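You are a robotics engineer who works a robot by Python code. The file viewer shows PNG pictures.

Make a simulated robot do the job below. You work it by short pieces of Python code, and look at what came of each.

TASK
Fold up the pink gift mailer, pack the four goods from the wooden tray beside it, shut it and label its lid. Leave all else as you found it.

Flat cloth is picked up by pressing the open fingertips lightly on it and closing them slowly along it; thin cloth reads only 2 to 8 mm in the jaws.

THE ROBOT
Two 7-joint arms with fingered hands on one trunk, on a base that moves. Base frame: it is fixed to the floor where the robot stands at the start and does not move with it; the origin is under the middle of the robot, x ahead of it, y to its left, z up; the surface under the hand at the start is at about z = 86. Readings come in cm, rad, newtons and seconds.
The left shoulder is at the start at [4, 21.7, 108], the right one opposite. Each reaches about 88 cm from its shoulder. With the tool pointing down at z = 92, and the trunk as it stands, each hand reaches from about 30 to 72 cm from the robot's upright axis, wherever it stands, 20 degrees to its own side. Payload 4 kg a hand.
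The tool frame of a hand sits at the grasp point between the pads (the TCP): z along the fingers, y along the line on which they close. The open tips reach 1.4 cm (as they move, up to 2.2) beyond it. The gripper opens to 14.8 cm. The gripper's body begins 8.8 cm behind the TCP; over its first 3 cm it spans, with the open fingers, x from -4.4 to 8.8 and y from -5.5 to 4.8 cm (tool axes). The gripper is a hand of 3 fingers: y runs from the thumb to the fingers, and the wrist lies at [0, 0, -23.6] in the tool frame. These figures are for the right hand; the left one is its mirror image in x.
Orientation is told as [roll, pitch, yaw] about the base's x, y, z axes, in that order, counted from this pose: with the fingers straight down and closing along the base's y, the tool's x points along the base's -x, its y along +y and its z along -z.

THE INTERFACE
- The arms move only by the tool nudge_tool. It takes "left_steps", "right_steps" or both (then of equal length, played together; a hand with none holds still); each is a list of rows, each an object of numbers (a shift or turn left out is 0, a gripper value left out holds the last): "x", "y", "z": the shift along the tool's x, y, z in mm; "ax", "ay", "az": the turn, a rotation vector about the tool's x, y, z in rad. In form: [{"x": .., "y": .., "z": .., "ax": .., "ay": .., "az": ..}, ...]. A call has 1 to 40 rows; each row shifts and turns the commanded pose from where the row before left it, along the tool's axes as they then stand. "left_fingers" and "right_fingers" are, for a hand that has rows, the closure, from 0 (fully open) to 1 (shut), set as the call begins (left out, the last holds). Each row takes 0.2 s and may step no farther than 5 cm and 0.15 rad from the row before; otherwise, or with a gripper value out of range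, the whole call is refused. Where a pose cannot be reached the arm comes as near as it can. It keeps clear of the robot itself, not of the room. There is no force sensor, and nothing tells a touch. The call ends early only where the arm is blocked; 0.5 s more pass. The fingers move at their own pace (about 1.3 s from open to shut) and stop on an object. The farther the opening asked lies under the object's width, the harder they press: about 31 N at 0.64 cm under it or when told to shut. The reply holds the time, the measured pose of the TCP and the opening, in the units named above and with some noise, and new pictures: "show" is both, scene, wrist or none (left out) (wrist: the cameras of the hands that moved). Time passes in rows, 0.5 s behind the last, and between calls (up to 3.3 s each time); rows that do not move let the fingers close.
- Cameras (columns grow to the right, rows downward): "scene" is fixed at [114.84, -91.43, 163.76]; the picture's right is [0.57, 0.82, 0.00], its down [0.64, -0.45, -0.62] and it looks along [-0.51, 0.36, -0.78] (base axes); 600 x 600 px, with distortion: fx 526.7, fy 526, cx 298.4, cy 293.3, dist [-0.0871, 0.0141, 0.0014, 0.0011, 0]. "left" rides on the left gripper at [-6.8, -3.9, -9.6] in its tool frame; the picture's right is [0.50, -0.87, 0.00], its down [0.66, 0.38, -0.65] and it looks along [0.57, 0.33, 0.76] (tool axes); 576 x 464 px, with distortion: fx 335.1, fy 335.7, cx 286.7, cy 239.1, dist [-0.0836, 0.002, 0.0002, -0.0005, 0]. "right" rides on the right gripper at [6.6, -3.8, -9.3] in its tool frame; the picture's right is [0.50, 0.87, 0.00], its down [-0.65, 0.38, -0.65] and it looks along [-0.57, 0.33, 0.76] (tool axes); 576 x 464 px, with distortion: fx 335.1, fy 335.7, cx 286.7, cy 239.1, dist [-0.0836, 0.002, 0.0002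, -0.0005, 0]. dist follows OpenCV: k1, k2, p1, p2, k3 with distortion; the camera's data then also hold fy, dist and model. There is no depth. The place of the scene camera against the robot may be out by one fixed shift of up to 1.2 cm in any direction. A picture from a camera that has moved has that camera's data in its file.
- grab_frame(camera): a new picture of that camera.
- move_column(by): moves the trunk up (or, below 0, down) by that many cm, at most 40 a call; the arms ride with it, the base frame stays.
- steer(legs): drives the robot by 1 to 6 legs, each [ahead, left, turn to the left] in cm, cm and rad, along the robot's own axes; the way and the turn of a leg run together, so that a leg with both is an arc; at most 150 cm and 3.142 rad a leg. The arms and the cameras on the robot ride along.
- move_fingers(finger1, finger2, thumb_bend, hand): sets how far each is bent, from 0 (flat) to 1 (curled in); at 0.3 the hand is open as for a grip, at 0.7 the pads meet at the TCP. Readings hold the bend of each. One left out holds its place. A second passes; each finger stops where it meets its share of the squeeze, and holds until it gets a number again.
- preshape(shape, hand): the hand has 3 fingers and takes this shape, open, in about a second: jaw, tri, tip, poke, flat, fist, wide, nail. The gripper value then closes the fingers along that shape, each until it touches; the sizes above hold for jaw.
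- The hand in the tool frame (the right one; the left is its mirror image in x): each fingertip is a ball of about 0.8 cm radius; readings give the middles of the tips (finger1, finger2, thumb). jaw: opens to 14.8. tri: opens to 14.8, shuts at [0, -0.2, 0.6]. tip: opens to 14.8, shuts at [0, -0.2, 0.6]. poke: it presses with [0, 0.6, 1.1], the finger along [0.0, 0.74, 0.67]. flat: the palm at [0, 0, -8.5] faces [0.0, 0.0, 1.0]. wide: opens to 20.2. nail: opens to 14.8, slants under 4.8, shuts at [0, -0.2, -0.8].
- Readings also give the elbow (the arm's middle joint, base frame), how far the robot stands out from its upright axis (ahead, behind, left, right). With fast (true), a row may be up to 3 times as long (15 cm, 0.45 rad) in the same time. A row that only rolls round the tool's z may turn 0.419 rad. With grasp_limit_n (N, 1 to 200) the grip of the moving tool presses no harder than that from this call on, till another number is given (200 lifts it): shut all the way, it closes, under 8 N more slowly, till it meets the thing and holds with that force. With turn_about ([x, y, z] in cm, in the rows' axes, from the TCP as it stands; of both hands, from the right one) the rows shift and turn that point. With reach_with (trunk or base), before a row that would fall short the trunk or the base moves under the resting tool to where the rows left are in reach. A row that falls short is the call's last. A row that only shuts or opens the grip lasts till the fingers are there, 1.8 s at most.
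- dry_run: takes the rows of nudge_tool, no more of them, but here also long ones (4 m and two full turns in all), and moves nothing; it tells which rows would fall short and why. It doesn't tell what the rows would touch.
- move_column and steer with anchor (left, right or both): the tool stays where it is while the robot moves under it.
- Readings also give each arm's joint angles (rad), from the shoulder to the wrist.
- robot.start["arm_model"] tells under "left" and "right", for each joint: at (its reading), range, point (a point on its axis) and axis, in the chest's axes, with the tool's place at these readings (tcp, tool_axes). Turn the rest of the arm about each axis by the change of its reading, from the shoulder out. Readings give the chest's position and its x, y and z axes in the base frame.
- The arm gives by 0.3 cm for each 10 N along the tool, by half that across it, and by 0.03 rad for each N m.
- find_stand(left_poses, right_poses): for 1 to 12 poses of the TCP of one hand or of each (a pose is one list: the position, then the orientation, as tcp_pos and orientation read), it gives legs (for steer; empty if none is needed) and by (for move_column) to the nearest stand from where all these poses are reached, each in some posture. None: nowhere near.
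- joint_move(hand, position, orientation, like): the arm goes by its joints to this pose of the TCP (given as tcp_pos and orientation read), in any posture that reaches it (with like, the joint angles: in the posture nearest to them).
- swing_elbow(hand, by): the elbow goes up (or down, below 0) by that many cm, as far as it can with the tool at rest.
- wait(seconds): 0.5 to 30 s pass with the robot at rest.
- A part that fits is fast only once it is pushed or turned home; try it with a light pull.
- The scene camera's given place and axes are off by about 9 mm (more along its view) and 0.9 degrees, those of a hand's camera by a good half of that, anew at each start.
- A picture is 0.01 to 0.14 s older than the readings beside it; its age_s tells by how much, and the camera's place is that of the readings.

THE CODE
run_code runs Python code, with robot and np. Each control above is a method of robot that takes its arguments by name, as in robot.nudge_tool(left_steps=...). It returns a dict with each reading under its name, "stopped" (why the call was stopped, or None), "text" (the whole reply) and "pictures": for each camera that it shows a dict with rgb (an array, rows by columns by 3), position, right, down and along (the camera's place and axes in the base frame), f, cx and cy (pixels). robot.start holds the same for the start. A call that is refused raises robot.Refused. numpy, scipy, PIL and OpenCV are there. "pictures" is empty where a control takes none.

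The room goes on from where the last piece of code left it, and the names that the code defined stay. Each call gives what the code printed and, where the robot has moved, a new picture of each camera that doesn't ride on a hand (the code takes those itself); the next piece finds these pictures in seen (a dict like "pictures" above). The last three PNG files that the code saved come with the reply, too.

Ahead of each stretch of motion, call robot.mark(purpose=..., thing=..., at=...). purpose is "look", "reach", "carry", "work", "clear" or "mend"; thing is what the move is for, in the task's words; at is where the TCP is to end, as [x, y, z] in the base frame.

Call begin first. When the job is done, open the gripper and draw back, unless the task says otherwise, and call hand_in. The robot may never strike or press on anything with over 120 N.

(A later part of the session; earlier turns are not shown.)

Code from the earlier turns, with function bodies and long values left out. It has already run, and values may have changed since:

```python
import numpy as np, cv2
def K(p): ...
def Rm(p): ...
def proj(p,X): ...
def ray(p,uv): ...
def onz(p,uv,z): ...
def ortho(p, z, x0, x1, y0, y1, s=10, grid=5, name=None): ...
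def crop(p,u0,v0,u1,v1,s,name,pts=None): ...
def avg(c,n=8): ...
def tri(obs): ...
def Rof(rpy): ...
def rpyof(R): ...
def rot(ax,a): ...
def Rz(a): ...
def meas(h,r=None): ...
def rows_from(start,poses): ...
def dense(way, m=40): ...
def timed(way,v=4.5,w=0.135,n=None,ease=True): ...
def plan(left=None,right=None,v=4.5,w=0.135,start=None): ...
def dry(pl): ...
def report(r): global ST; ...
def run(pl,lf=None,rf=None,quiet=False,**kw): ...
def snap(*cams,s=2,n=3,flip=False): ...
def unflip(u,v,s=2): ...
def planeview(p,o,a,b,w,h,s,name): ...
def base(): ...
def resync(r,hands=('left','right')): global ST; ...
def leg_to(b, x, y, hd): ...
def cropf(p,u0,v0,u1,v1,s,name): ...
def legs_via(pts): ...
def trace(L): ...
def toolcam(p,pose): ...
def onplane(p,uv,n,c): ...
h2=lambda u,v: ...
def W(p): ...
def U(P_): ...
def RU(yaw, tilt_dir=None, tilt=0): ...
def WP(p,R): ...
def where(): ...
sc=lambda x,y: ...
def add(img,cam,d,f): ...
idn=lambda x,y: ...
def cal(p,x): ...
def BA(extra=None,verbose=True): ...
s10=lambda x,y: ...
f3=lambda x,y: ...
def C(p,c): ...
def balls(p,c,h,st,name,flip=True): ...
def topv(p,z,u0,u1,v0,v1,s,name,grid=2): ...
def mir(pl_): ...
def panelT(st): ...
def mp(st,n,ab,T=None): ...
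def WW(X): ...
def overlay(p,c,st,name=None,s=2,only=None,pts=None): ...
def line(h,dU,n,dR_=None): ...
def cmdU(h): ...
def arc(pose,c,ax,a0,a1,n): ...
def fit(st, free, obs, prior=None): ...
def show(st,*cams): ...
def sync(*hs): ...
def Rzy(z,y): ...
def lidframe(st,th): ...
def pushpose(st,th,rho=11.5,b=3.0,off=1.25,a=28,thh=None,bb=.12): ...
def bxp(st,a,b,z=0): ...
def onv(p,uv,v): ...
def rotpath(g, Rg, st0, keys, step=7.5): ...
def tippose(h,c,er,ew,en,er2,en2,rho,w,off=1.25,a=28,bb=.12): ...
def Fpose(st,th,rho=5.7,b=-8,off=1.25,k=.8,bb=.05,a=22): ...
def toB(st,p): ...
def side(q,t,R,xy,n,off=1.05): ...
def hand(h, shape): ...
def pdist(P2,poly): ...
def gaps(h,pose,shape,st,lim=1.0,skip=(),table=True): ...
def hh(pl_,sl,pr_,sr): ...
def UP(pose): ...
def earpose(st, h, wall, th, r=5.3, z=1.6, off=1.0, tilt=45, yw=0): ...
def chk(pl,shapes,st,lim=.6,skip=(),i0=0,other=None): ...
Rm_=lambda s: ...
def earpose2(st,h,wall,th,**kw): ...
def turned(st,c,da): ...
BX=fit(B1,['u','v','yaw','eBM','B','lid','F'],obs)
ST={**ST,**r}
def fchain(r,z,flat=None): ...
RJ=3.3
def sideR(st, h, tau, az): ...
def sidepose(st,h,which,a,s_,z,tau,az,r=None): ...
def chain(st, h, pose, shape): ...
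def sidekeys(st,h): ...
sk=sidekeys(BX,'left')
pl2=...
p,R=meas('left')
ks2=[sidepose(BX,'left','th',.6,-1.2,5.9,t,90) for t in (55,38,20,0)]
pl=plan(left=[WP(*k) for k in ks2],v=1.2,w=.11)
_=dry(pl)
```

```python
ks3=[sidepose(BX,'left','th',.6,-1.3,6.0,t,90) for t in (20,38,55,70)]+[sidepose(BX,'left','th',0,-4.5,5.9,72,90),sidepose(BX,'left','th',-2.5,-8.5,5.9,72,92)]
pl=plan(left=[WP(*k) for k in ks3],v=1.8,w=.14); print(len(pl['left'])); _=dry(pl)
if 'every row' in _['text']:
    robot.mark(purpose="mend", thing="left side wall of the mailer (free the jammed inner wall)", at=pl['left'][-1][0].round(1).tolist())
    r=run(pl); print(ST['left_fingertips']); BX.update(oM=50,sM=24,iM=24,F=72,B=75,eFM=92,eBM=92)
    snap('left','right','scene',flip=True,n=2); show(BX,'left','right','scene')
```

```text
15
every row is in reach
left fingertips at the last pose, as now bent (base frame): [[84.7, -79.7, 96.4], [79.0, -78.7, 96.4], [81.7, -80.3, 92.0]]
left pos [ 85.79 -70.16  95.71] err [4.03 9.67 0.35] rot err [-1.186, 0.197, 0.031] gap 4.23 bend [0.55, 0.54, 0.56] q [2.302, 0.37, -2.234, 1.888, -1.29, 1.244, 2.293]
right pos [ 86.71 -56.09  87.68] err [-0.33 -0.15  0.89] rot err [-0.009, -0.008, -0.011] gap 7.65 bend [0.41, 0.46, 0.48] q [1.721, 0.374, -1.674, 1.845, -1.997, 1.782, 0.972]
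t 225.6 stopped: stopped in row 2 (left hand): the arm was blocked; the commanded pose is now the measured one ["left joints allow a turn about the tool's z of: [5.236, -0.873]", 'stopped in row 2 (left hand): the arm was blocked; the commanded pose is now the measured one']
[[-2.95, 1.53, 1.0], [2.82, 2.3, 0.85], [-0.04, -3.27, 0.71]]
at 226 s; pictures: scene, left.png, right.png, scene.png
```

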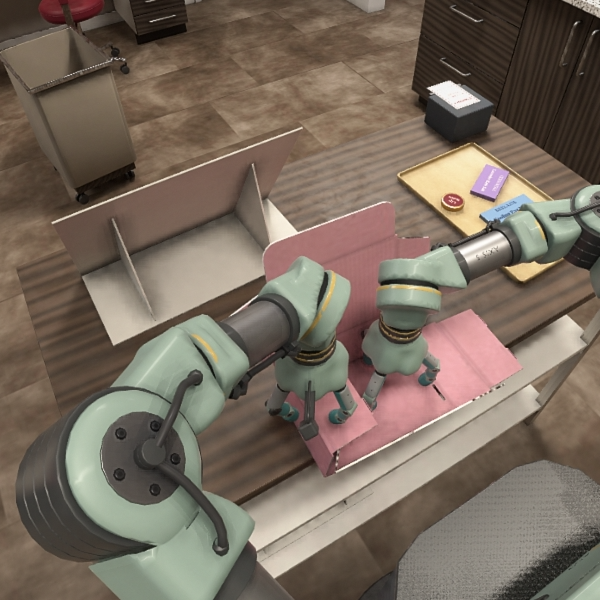

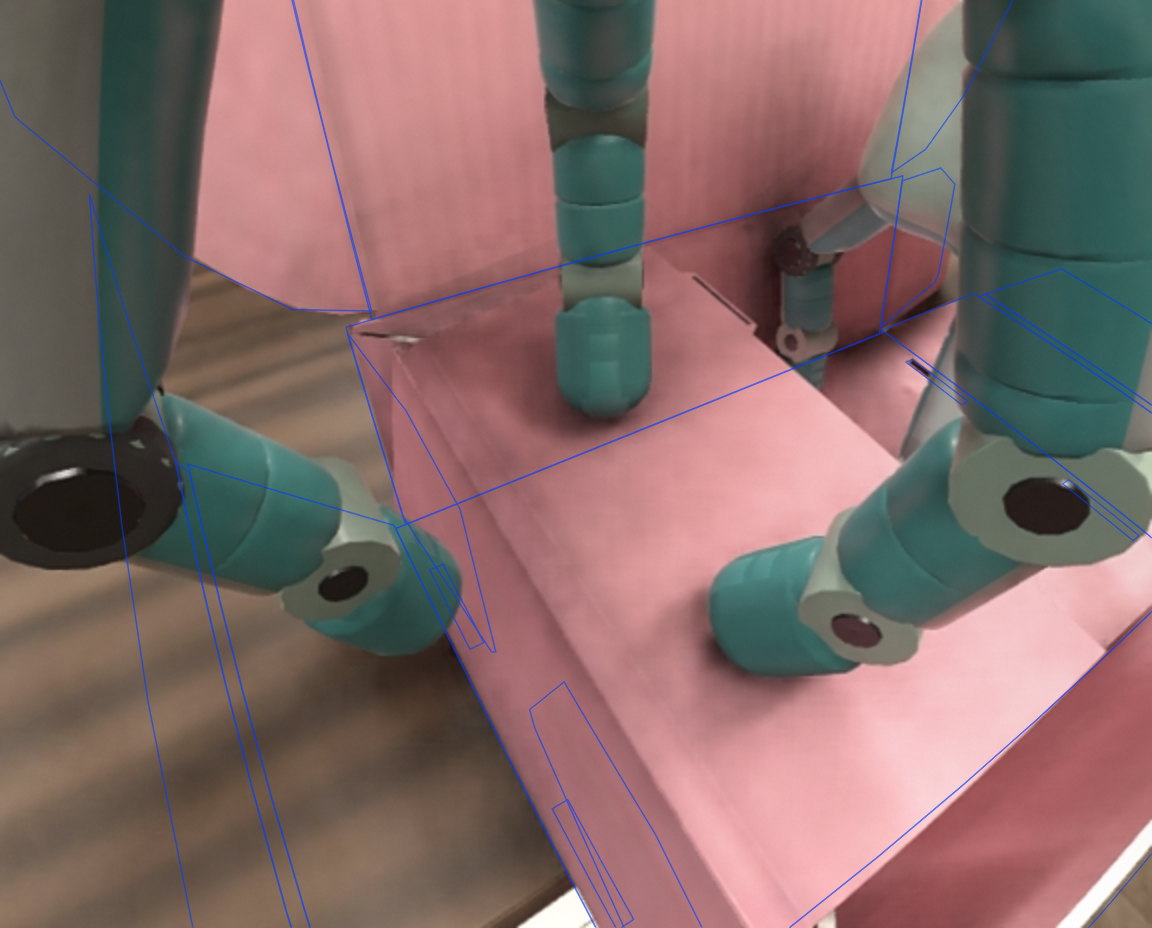

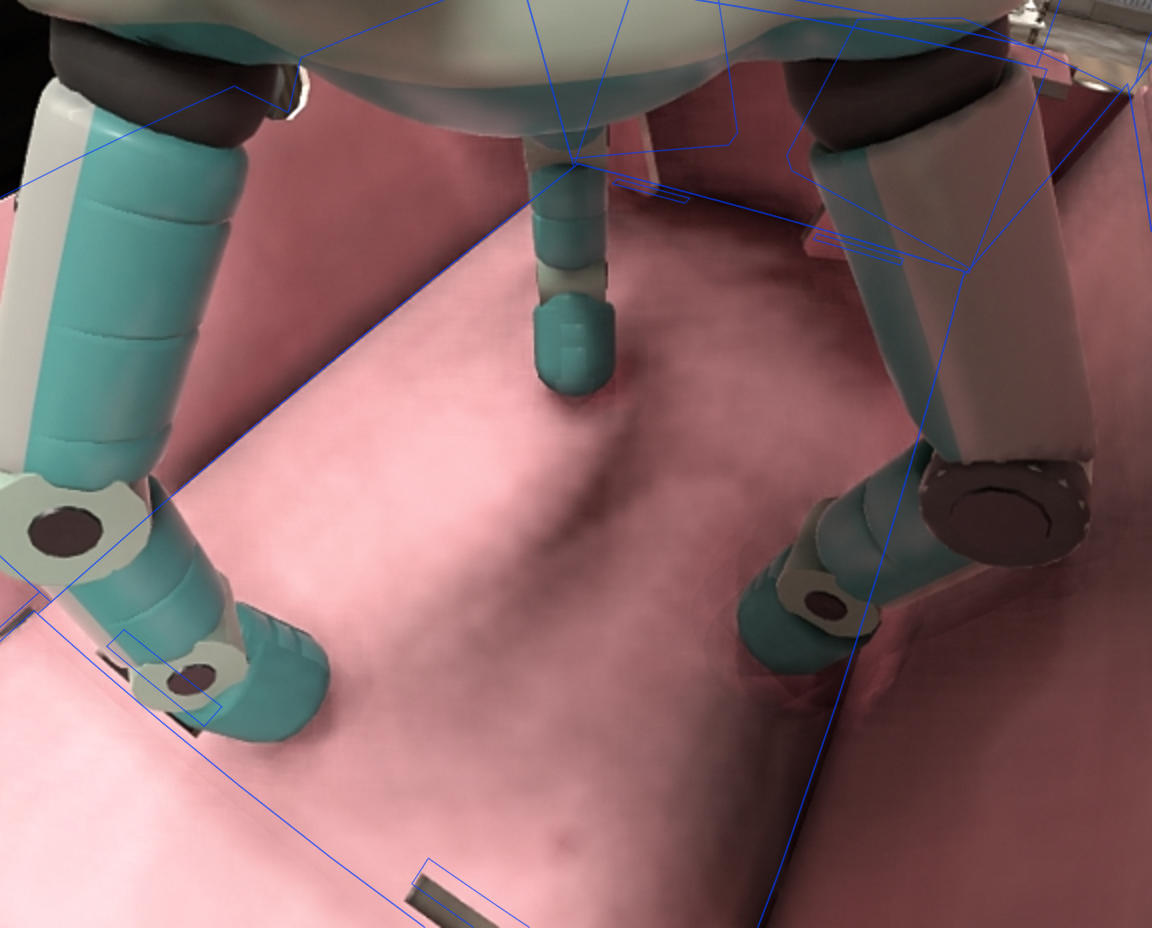

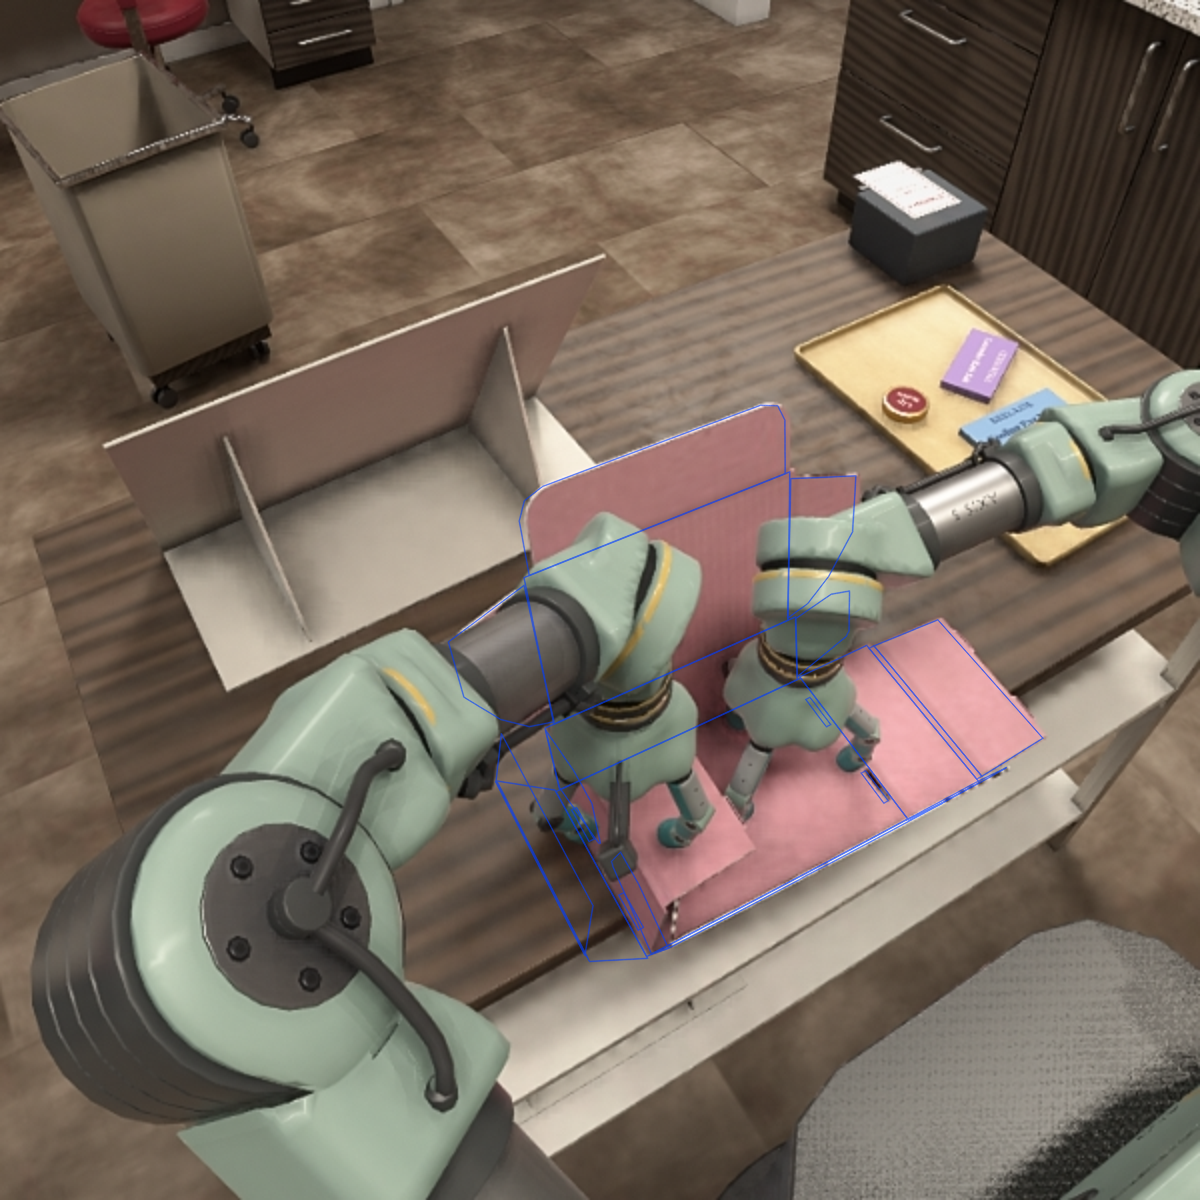

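```python
sync('left'); BX['v']-=.3
ks3=[sidepose(BX,'left','th',.5,-1.5,z,t,90) for t,z in ((20,7.9),(40,6.9),(56,6.3),(70,6.1))]+[sidepose(BX,'left','th',0,-4.5,5.9,72,90),sidepose(BX,'left','th',-2.5,-8.5,5.9,72,92)]
pl=plan(left=[WP(*k) for k in ks3],v=1.8,w=.14); print(len(pl['left'])); _=dry(pl)
if 'every row' in _['text']:
    r=run(pl); print(ST['left_fingertips']); BX.update(oM=50,sM=24,iM=24,F=71,B=75,eFM=92,eBM=92)
    snap('left','right','scene',flip=True,n=2); show(BX,'left','right','scene')
```

```text
14
every row is in reach
left fingertips at the last pose, as now bent (base frame): [[85.1, -78.6, 96.4], [79.6, -77.4, 97.2], [82.0, -79.9, 91.7]]
left pos [ 82.11 -79.33  94.99] err [ 0.32  0.2  -0.37] rot err [-0.012, 0.009, 0.001] gap 4.94 bend [0.57, 0.56, 0.56] q [1.525, 1.073, -1.689, 1.6, -0.681, 1.299, 1.183]
right pos [ 86.69 -55.96  87.82] err [-0.35 -0.02  1.03] rot err [-0.005, -0.002, -0.006] gap 7.28 bend [0.51, 0.52, 0.48] q [1.724, 0.375, -1.677, 1.854, -2.004, 1.784, 0.979]
t 229.2 stopped: None ["left joints allow a turn about the tool's z of: [4.363, -2.269]"]
[[-2.72, 1.66, 0.62], [2.95, 1.71, 0.64], [-0.04, -3.27, 0.71]]
at 229 s; pictures: scene, left.png, right.png, scene.png
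```

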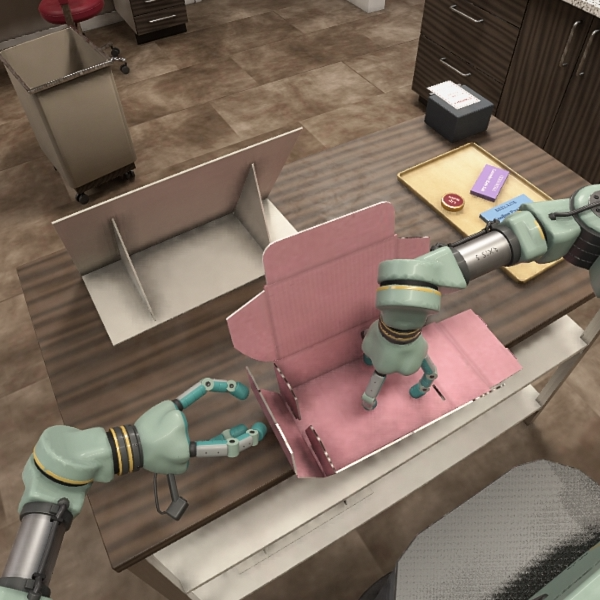

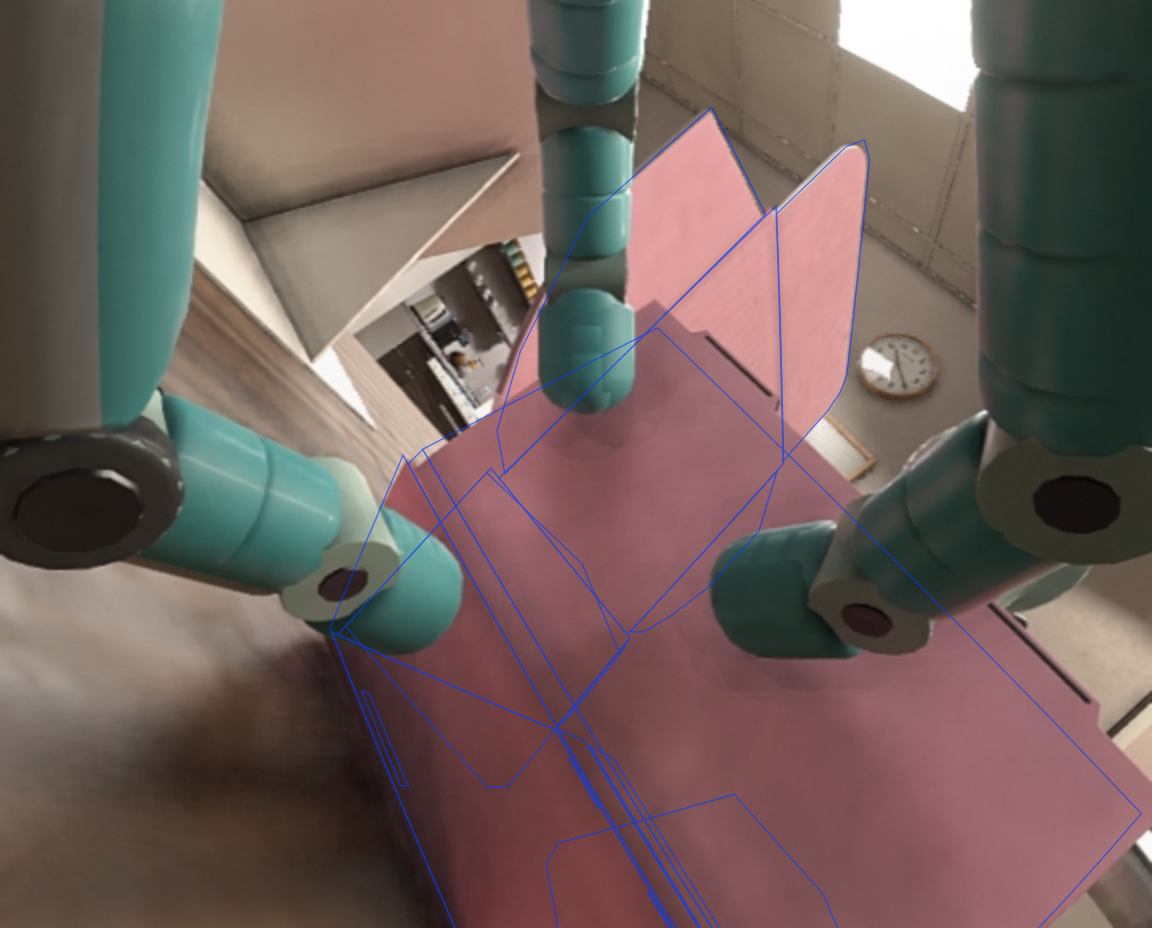

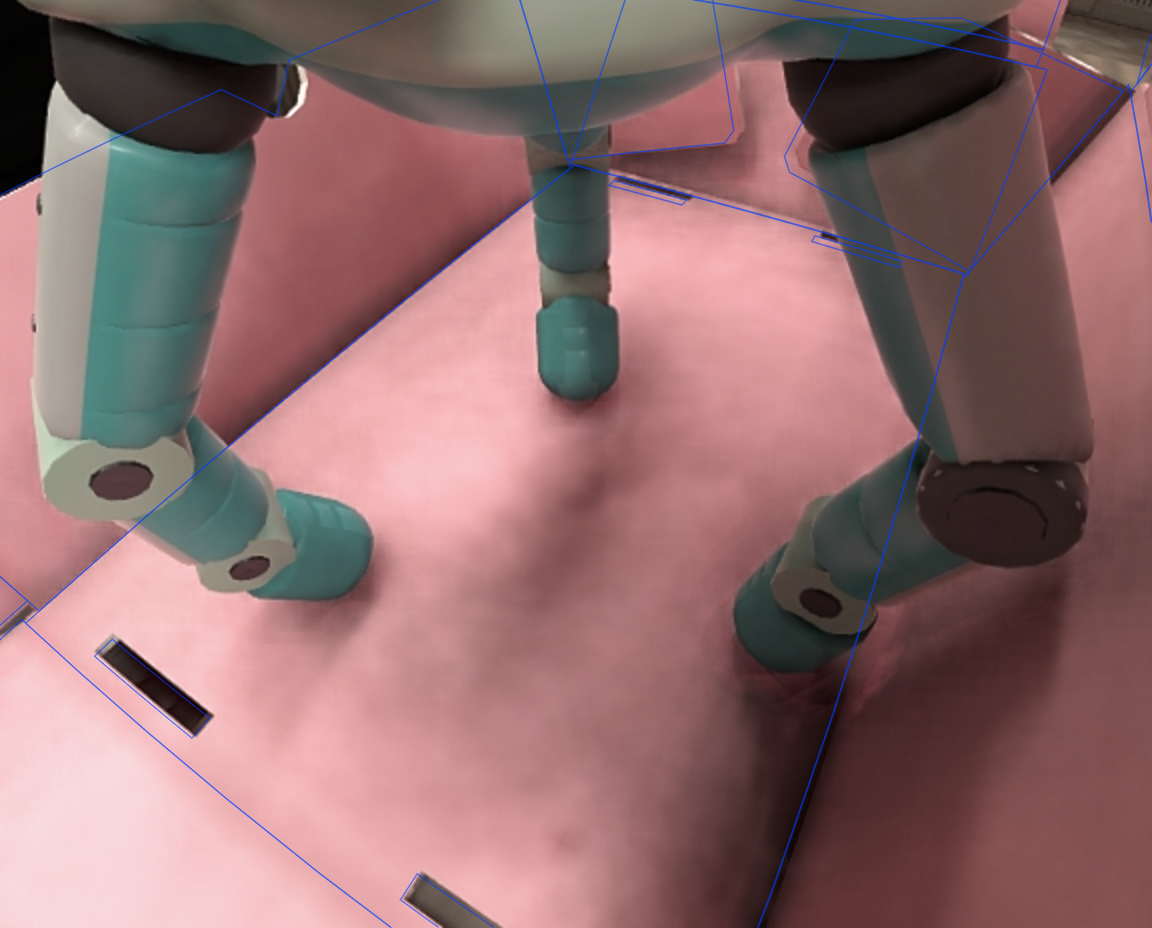

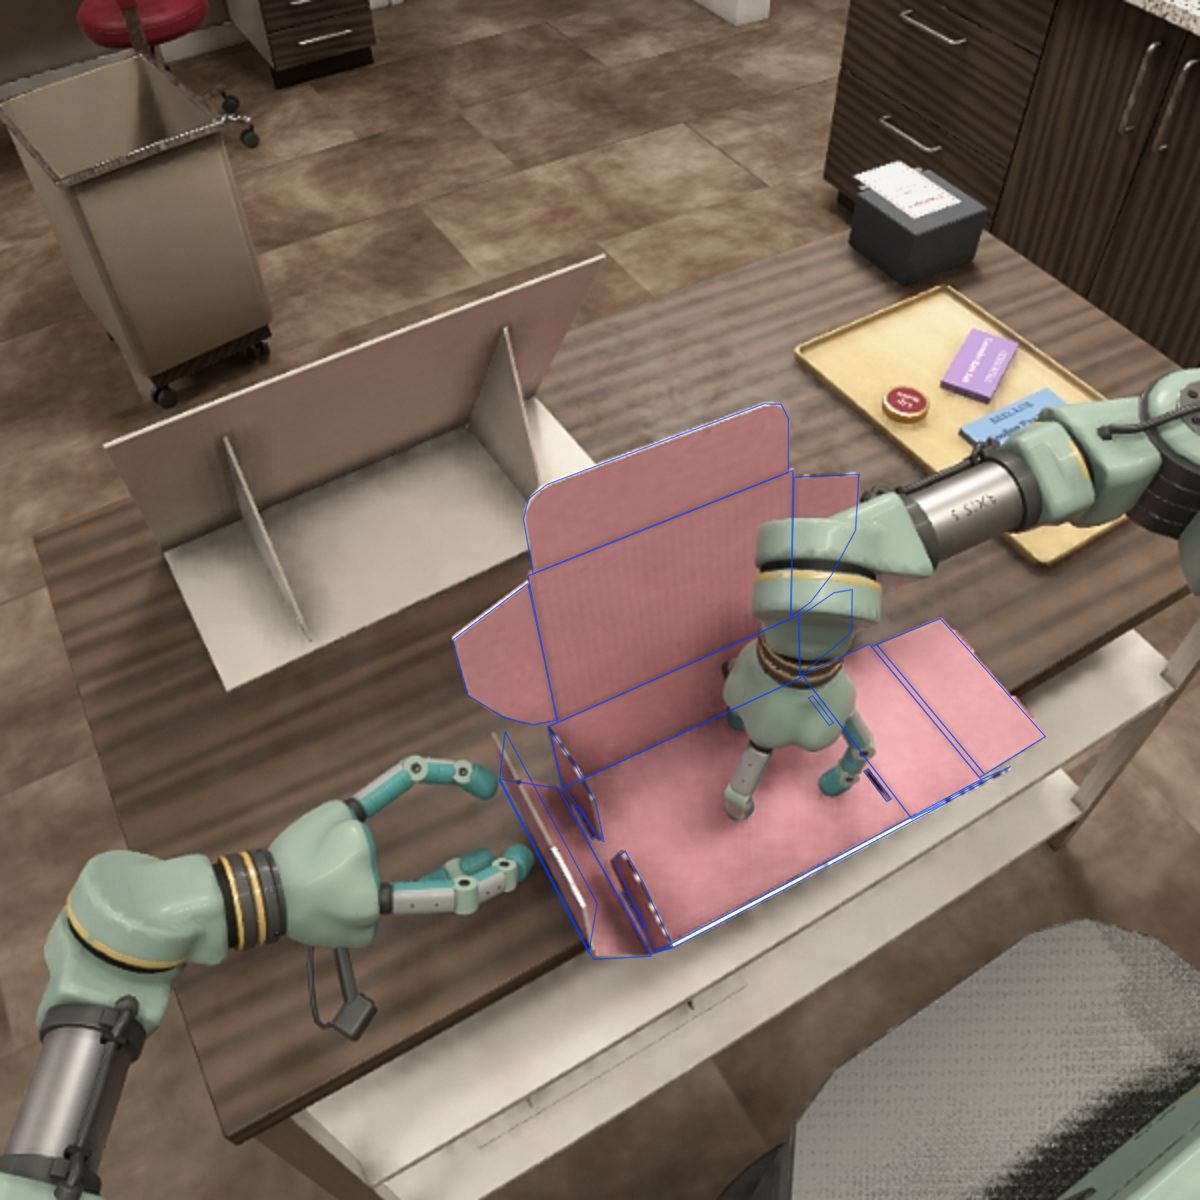

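```python
sync('left')
obs=[('scene','iP',(-7.08,26.53),(940,618)),('scene','iP',(7.08,26.53),(1045,737)),
('right','base',(5.6,11.2),(104,645)),('right','base',(2.5,11.2),(204,727)),('right','base',(2.5,-11.2),(690,197)),('right','base',(5.6,-11.2),(617,179)),('right','F',(13.8,0),(290,115)),
('left','iM',(-7.08,-26.53),(655,300)),('left','oM',(-7.8,-19.05),(403,462)),('left','fM',(-26.9,-16.9),(711,108)),('left','lid',(-29.75,-10.75),(776,207)),
('scene','lid',(-29.75,-10.75),(528,576)),('scene','B',(-14.8,-11.5),(549,727)),('scene','iM',(-7.08,-26.53),(494,733)),('scene','oM',(7.8,-19.05),(594,958)),('scene','base',(7.65,-11.85),(651,955))]
BX=fit(BX,['u','v','yaw','B','lid','F','oM','iM'],obs); BX['sM']=BX['iM']=(BX['sM']+BX['iM'])/2
def fpose(st,h,a,b,z,tau,az,front=True,r=None):
    r=r or RJ; s=-1 if h=='left' else 1; R=sideR(st,h,tau,az)
    return bxp(st,a,b,z)-R@np.array([(s if front else -s)*.866*r,.5*r,.6]),R
kb=[fpose(BX,'left',-7,-21.5,10.8,72,96),fpose(BX,'left',-13.2,-20,10.8,72,101),fpose(BX,'left',-14,-16,10.8,72,104),fpose(BX,'left',-13,-13.6,10.8,72,105),fpose(BX,'left',-9.1,-13.6,11,72,105)]
for k in kb[:-1]: print(gaps('left',k,(RJ,)*3,BX,1))
for Bv in (84,87,90): print(Bv,gaps('left',kb[-1],(RJ,)*3,{**BX,'B':Bv},1))
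pl=plan(left=[WP(*k) for k in kb[:-1]],v=3); _=dry(pl)
```

```text
{'u': (-15.1, 0.06), 'v': (-1.5, 0.05), 'yaw': (176.83, 0.18), 'B': (76.5, 1.92), 'lid': (1.61, 2.86), 'F': (75.58, 1.96), 'oM': (50.88, 0.88), 'iM': (15.52, 1.9)}
res [0.2 0.2 0.2 0.4 2.1 1.7 0.6 0.5 2.  0.4 0.4 0.3 0.1 0.5 0.6 1.2]
{}
{}
{}
{('fM', 'f1mid'): 0.57}
84 {('iM', 'f1mid'): 0.26, ('iM', 'f1dist'): 0.99, ('fM', 'f1mid'): -0.73, ('fM', 'f1dist'): -1.02, ('fM', 'f1tip'): -0.69}
87 {('iM', 'f1mid'): 0.26, ('iM', 'f1dist'): 0.99, ('fM', 'f1mid'): -0.66, ('fM', 'f1dist'): -0.41, ('fM', 'f1tip'): -0.12}
90 {('iM', 'f1mid'): 0.26, ('iM', 'f1dist'): 0.99, ('fM', 'f1mid'): -0.07, ('fM', 'f1dist'): 0.21, ('fM', 'f1tip'): 0.45}
left hand would fall short: row 6, 7 (row 6: the arm is stretched; short by 1.8 cm and 0.035 rad; no clear posture reaches the last pose from here; it does with the base 10.0 cm ahead and 0.0 to the left; it does with the tool turned by [0.035, 0.07, 0.244] rad about the base axes; with reach_with the robot looks for a place from which the rows are in reach)
left fingertips at the last pose, as now bent (base frame): [[72.1, -71.8, 97.0], [66.9, -69.5, 97.0], [69.0, -72.1, 92.3]]
at 229 s; pictures: scene
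```

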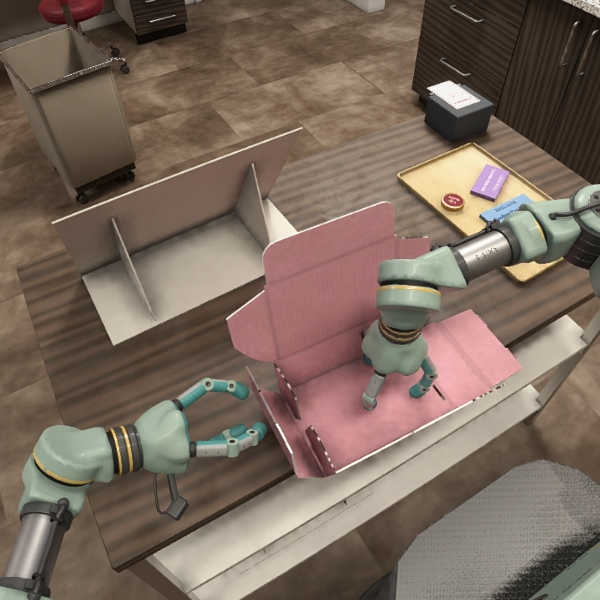

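```python
kb=[fpose(BX,'left',-7,-21.5,10.8,72,92),fpose(BX,'left',-13.4,-19.6,10.8,72,92),fpose(BX,'left',-14.2,-16,10.8,72,92),fpose(BX,'left',-13.4,-14.0,10.8,72,94),fpose(BX,'left',-9.45,-14.0,11,72,103)]
for k in kb[:-1]: print(gaps('left',k,(RJ,)*3,BX,1))
for Bv in (84,87,90): print(Bv,gaps('left',kb[-1],(RJ,)*3,{**BX,'B':Bv,'lid':3.5},1))
pl=plan(left=[WP(*k) for k in kb[:-1]],v=2.4); n=len(pl['left']); print(n)
Rh=cmdU('right')[1]; ph=bxp(BX,0,4.0,2.1); p0=cmdU('right')[0]
rr=[WP(np.r_[p0[:2],1.4],Rh),WP(np.r_[p0[:2],2.1],Rh),WP(ph,Rh),WP(ph,Rh),WP(ph-[0,0,.5],Rh),WP(ph-[0,0,.9],Rh),WP(ph-[0,0,1.15],Rh)]
pl['right']=rr+[rr[-1]]*(n-len(rr))
p2=plan(left=[WP(*kb[-1])],start={'left':pl['left'][-1]},v=.9)['left']; pl['left']+=p2; pl['right']+=[rr[-1]]*len(p2)
_=dry(pl)
if 'every row' in _['text'] and n>=7:
    robot.mark(purpose="mend", thing="back wall of the mailer (stand it upright)", at=pl['left'][-1][0].round(1).tolist())
    r=run(pl); print(ST['right_fingertips']); BX.update(B=87,lid=3.5)
    snap('left','right','scene',flip=True,n=2); show(BX,'left','right','scene')
```

```text
{}
{}
{}
{('fM', 'f1mid'): 0.38}
84 {('iM', 'f1mid'): 0.63, ('fM', 'f1mid'): -0.64, ('fM', 'f1dist'): -0.59, ('fM', 'f1tip'): -0.22}
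87 {('iM', 'f1mid'): 0.63, ('fM', 'f1mid'): -0.14, ('fM', 'f1dist'): 0.04, ('fM', 'f1tip'): 0.35}
90 {('iM', 'f1mid'): 0.63, ('fM', 'f1mid'): 0.47, ('fM', 'f1dist'): 0.66, ('fM', 'f1tip'): 0.92}
10
every row is in reach
left fingertips at the last pose, as now bent (base frame): [[75.6, -72.7, 97.2], [70.3, -70.6, 97.3], [72.5, -73.1, 92.5]]
right fingertips at the last pose, as now bent (base frame): [[91.2, -53.8, 87.4], [88.5, -60.3, 87.5], [82.7, -55.5, 87.3]]
left pos [ 72.65 -72.67  95.77] err [ 0.03 -0.04  0.01] rot err [-0.006, -0.002, 0.002] gap 4.94 bend [0.57, 0.56, 0.56] q [1.545, 0.583, -1.721, 0.867, -0.817, 1.855, 0.846]
right pos [ 87.58 -56.28  87.86] err [-0.09 -0.03  0.77] rot err [-0.007, 0.002, -0.009] gap 7.23 bend [0.52, 0.52, 0.48] q [1.726, 0.374, -1.667, 1.883, -2.005, 1.787, 1.011]
t 233.8 stopped: None ["left joints allow a turn about the tool's z of: [3.84, -2.443]", "right joints allow a turn about the tool's z of: [2.443, -4.014]"]
[[2.88, 3.4, 0.44], [-3.75, 1.73, 0.47], [-0.03, -4.76, 0.64]]
at 234 s; pictures: scene, left.png, right.png, scene.png
```

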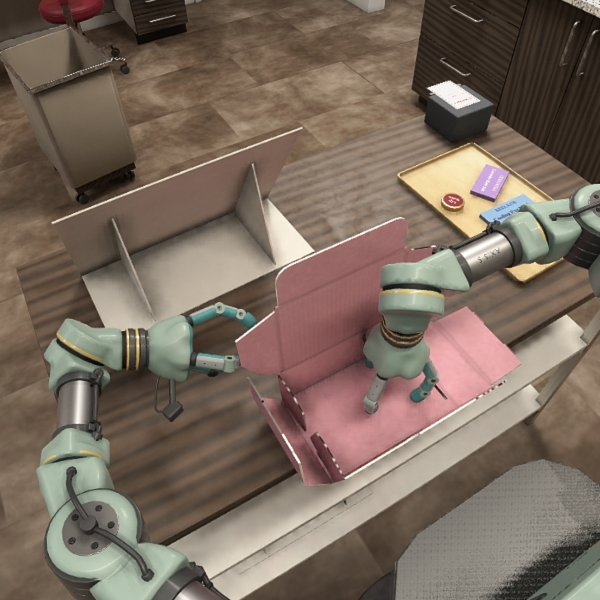

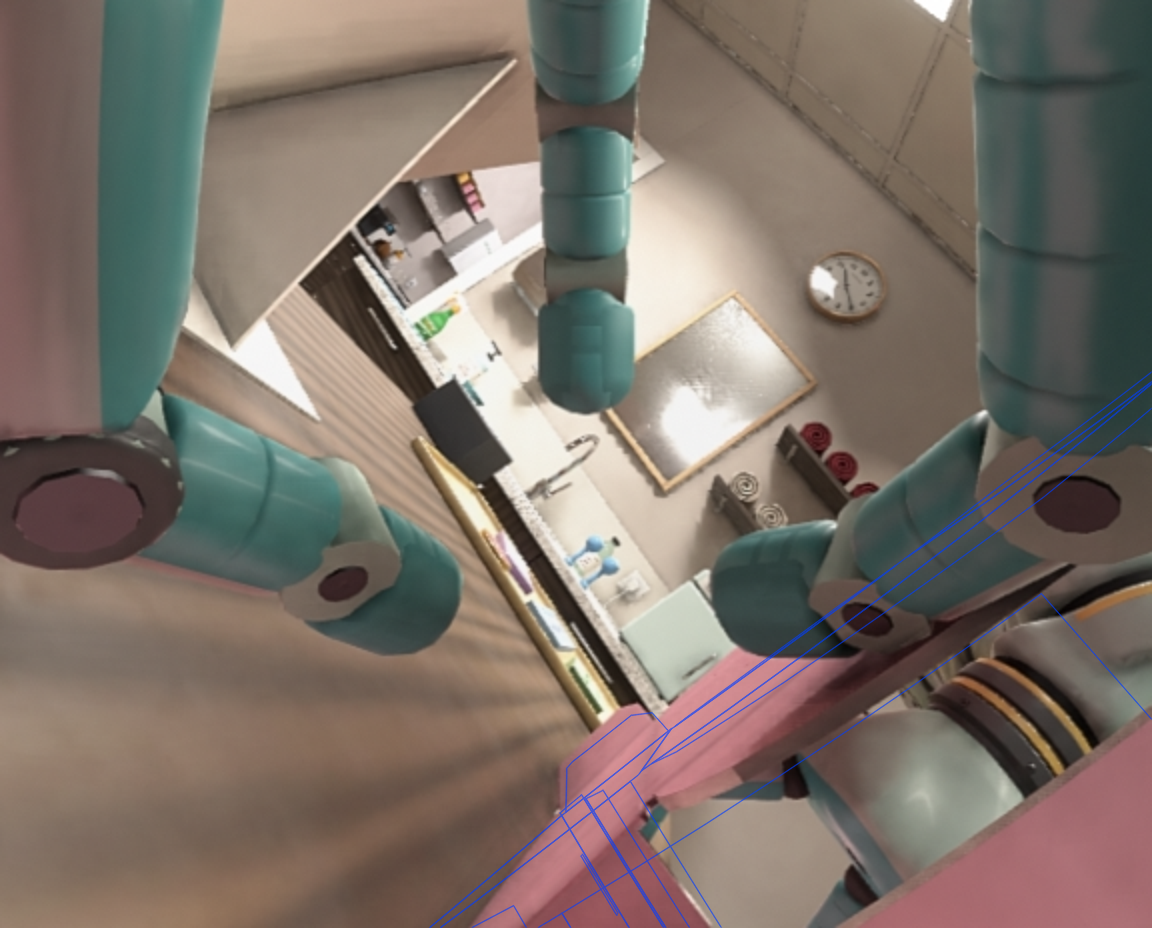

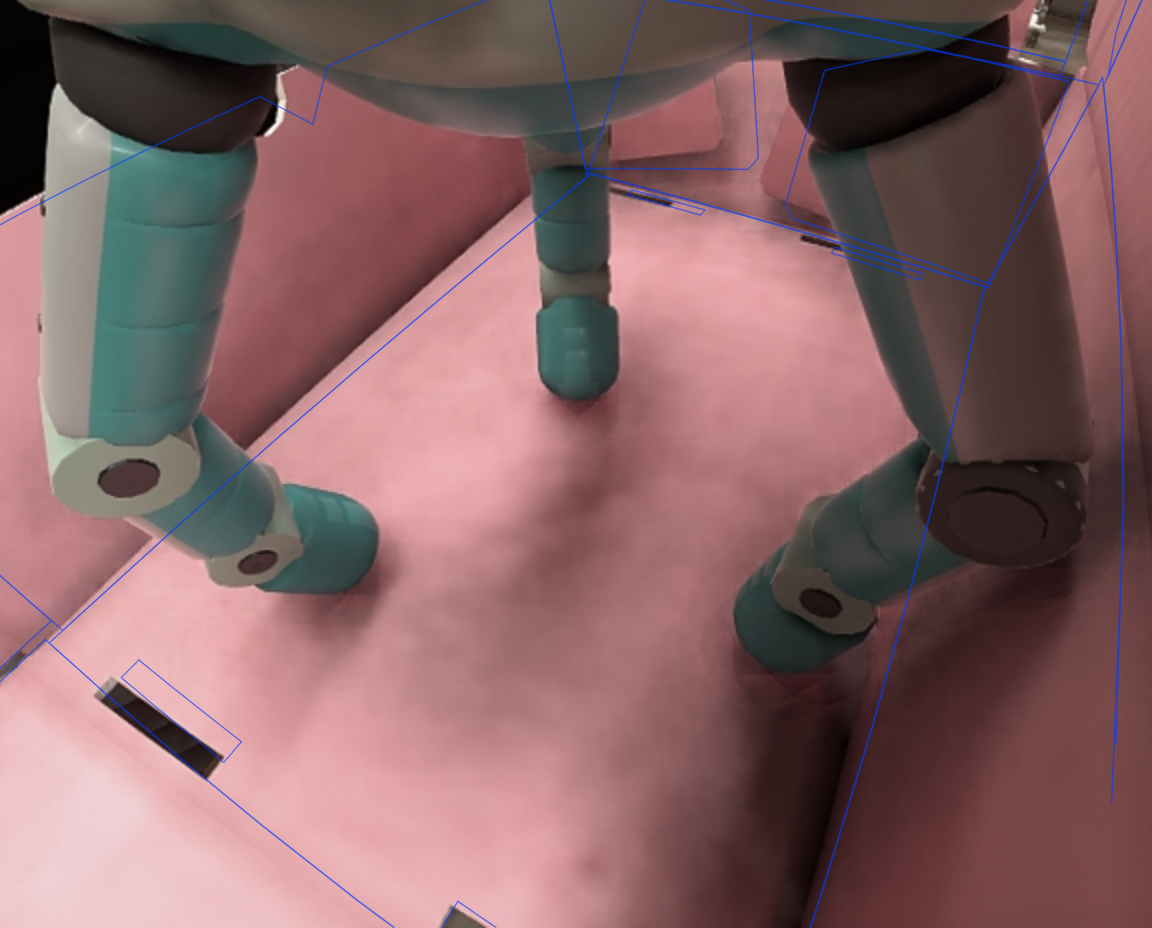

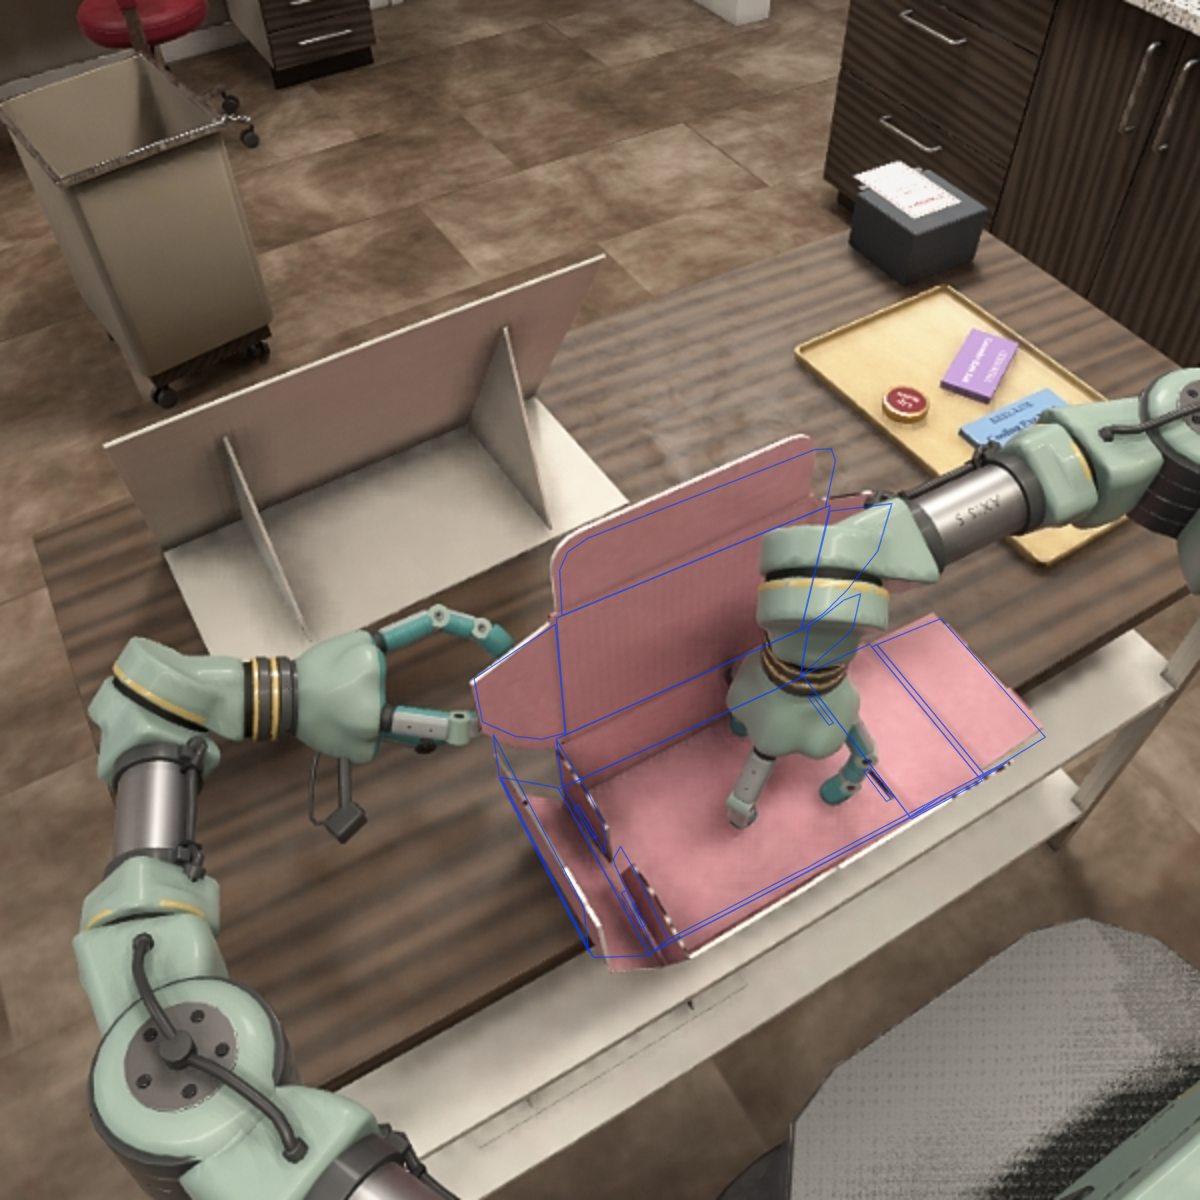

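```python
obs=[('scene','iP',(-7.08,26.53),(933,613)),('scene','iP',(7.08,26.53),(1044,729)),
('right','base',(5.6,11.2),(103,688)),('right','base',(2.5,11.2),(215,768)),('right','base',(2.5,-11.2),(672,203)),('right','base',(-2.5,-11.2),(802,239)),('right','F',(13.8,0),(266,135)),
('scene','lid',(-29.75,-10.75),(552,619)),('scene','B',(-14.8,-11.5),(555,741)),('scene','oM',(7.8,-19.05),(610,971)),('scene','base',(7.65,-11.85),(666,966)),('scene','F',(14.85,-11.5),(688,958)),('scene','fM',(-26.9,-16.9),(471,683)),('left','B',(-14.8,-11.5),(660,806))]
BX=fit(BX,['u','v','yaw','B','lid','F','fM'],obs); show(BX,'left','right','scene')
p,R=meas('right'); print(toB(BX,U(p+np.array(ST['right_fingertips'])@R.T)))
```

```text
{'u': (-15.71, 0.06), 'v': (-1.68, 0.05), 'yaw': (179.69, 0.2), 'B': (82.11, 1.2), 'lid': (6.04, 1.76), 'F': (71.05, 1.39), 'fM': (-1.22, 2.39)}
res [0.5 0.7 1.6 1.  1.6 1.  0.8 0.2 2.3 0.3 1.3 1.1 0.4 1.2]
[[ 3.07  6.45  1.26]
 [ 1.   -0.07  1.27]
 [-5.25  4.03  1.09]]
at 234 s; pictures: left.png, right.png, scene.png
```

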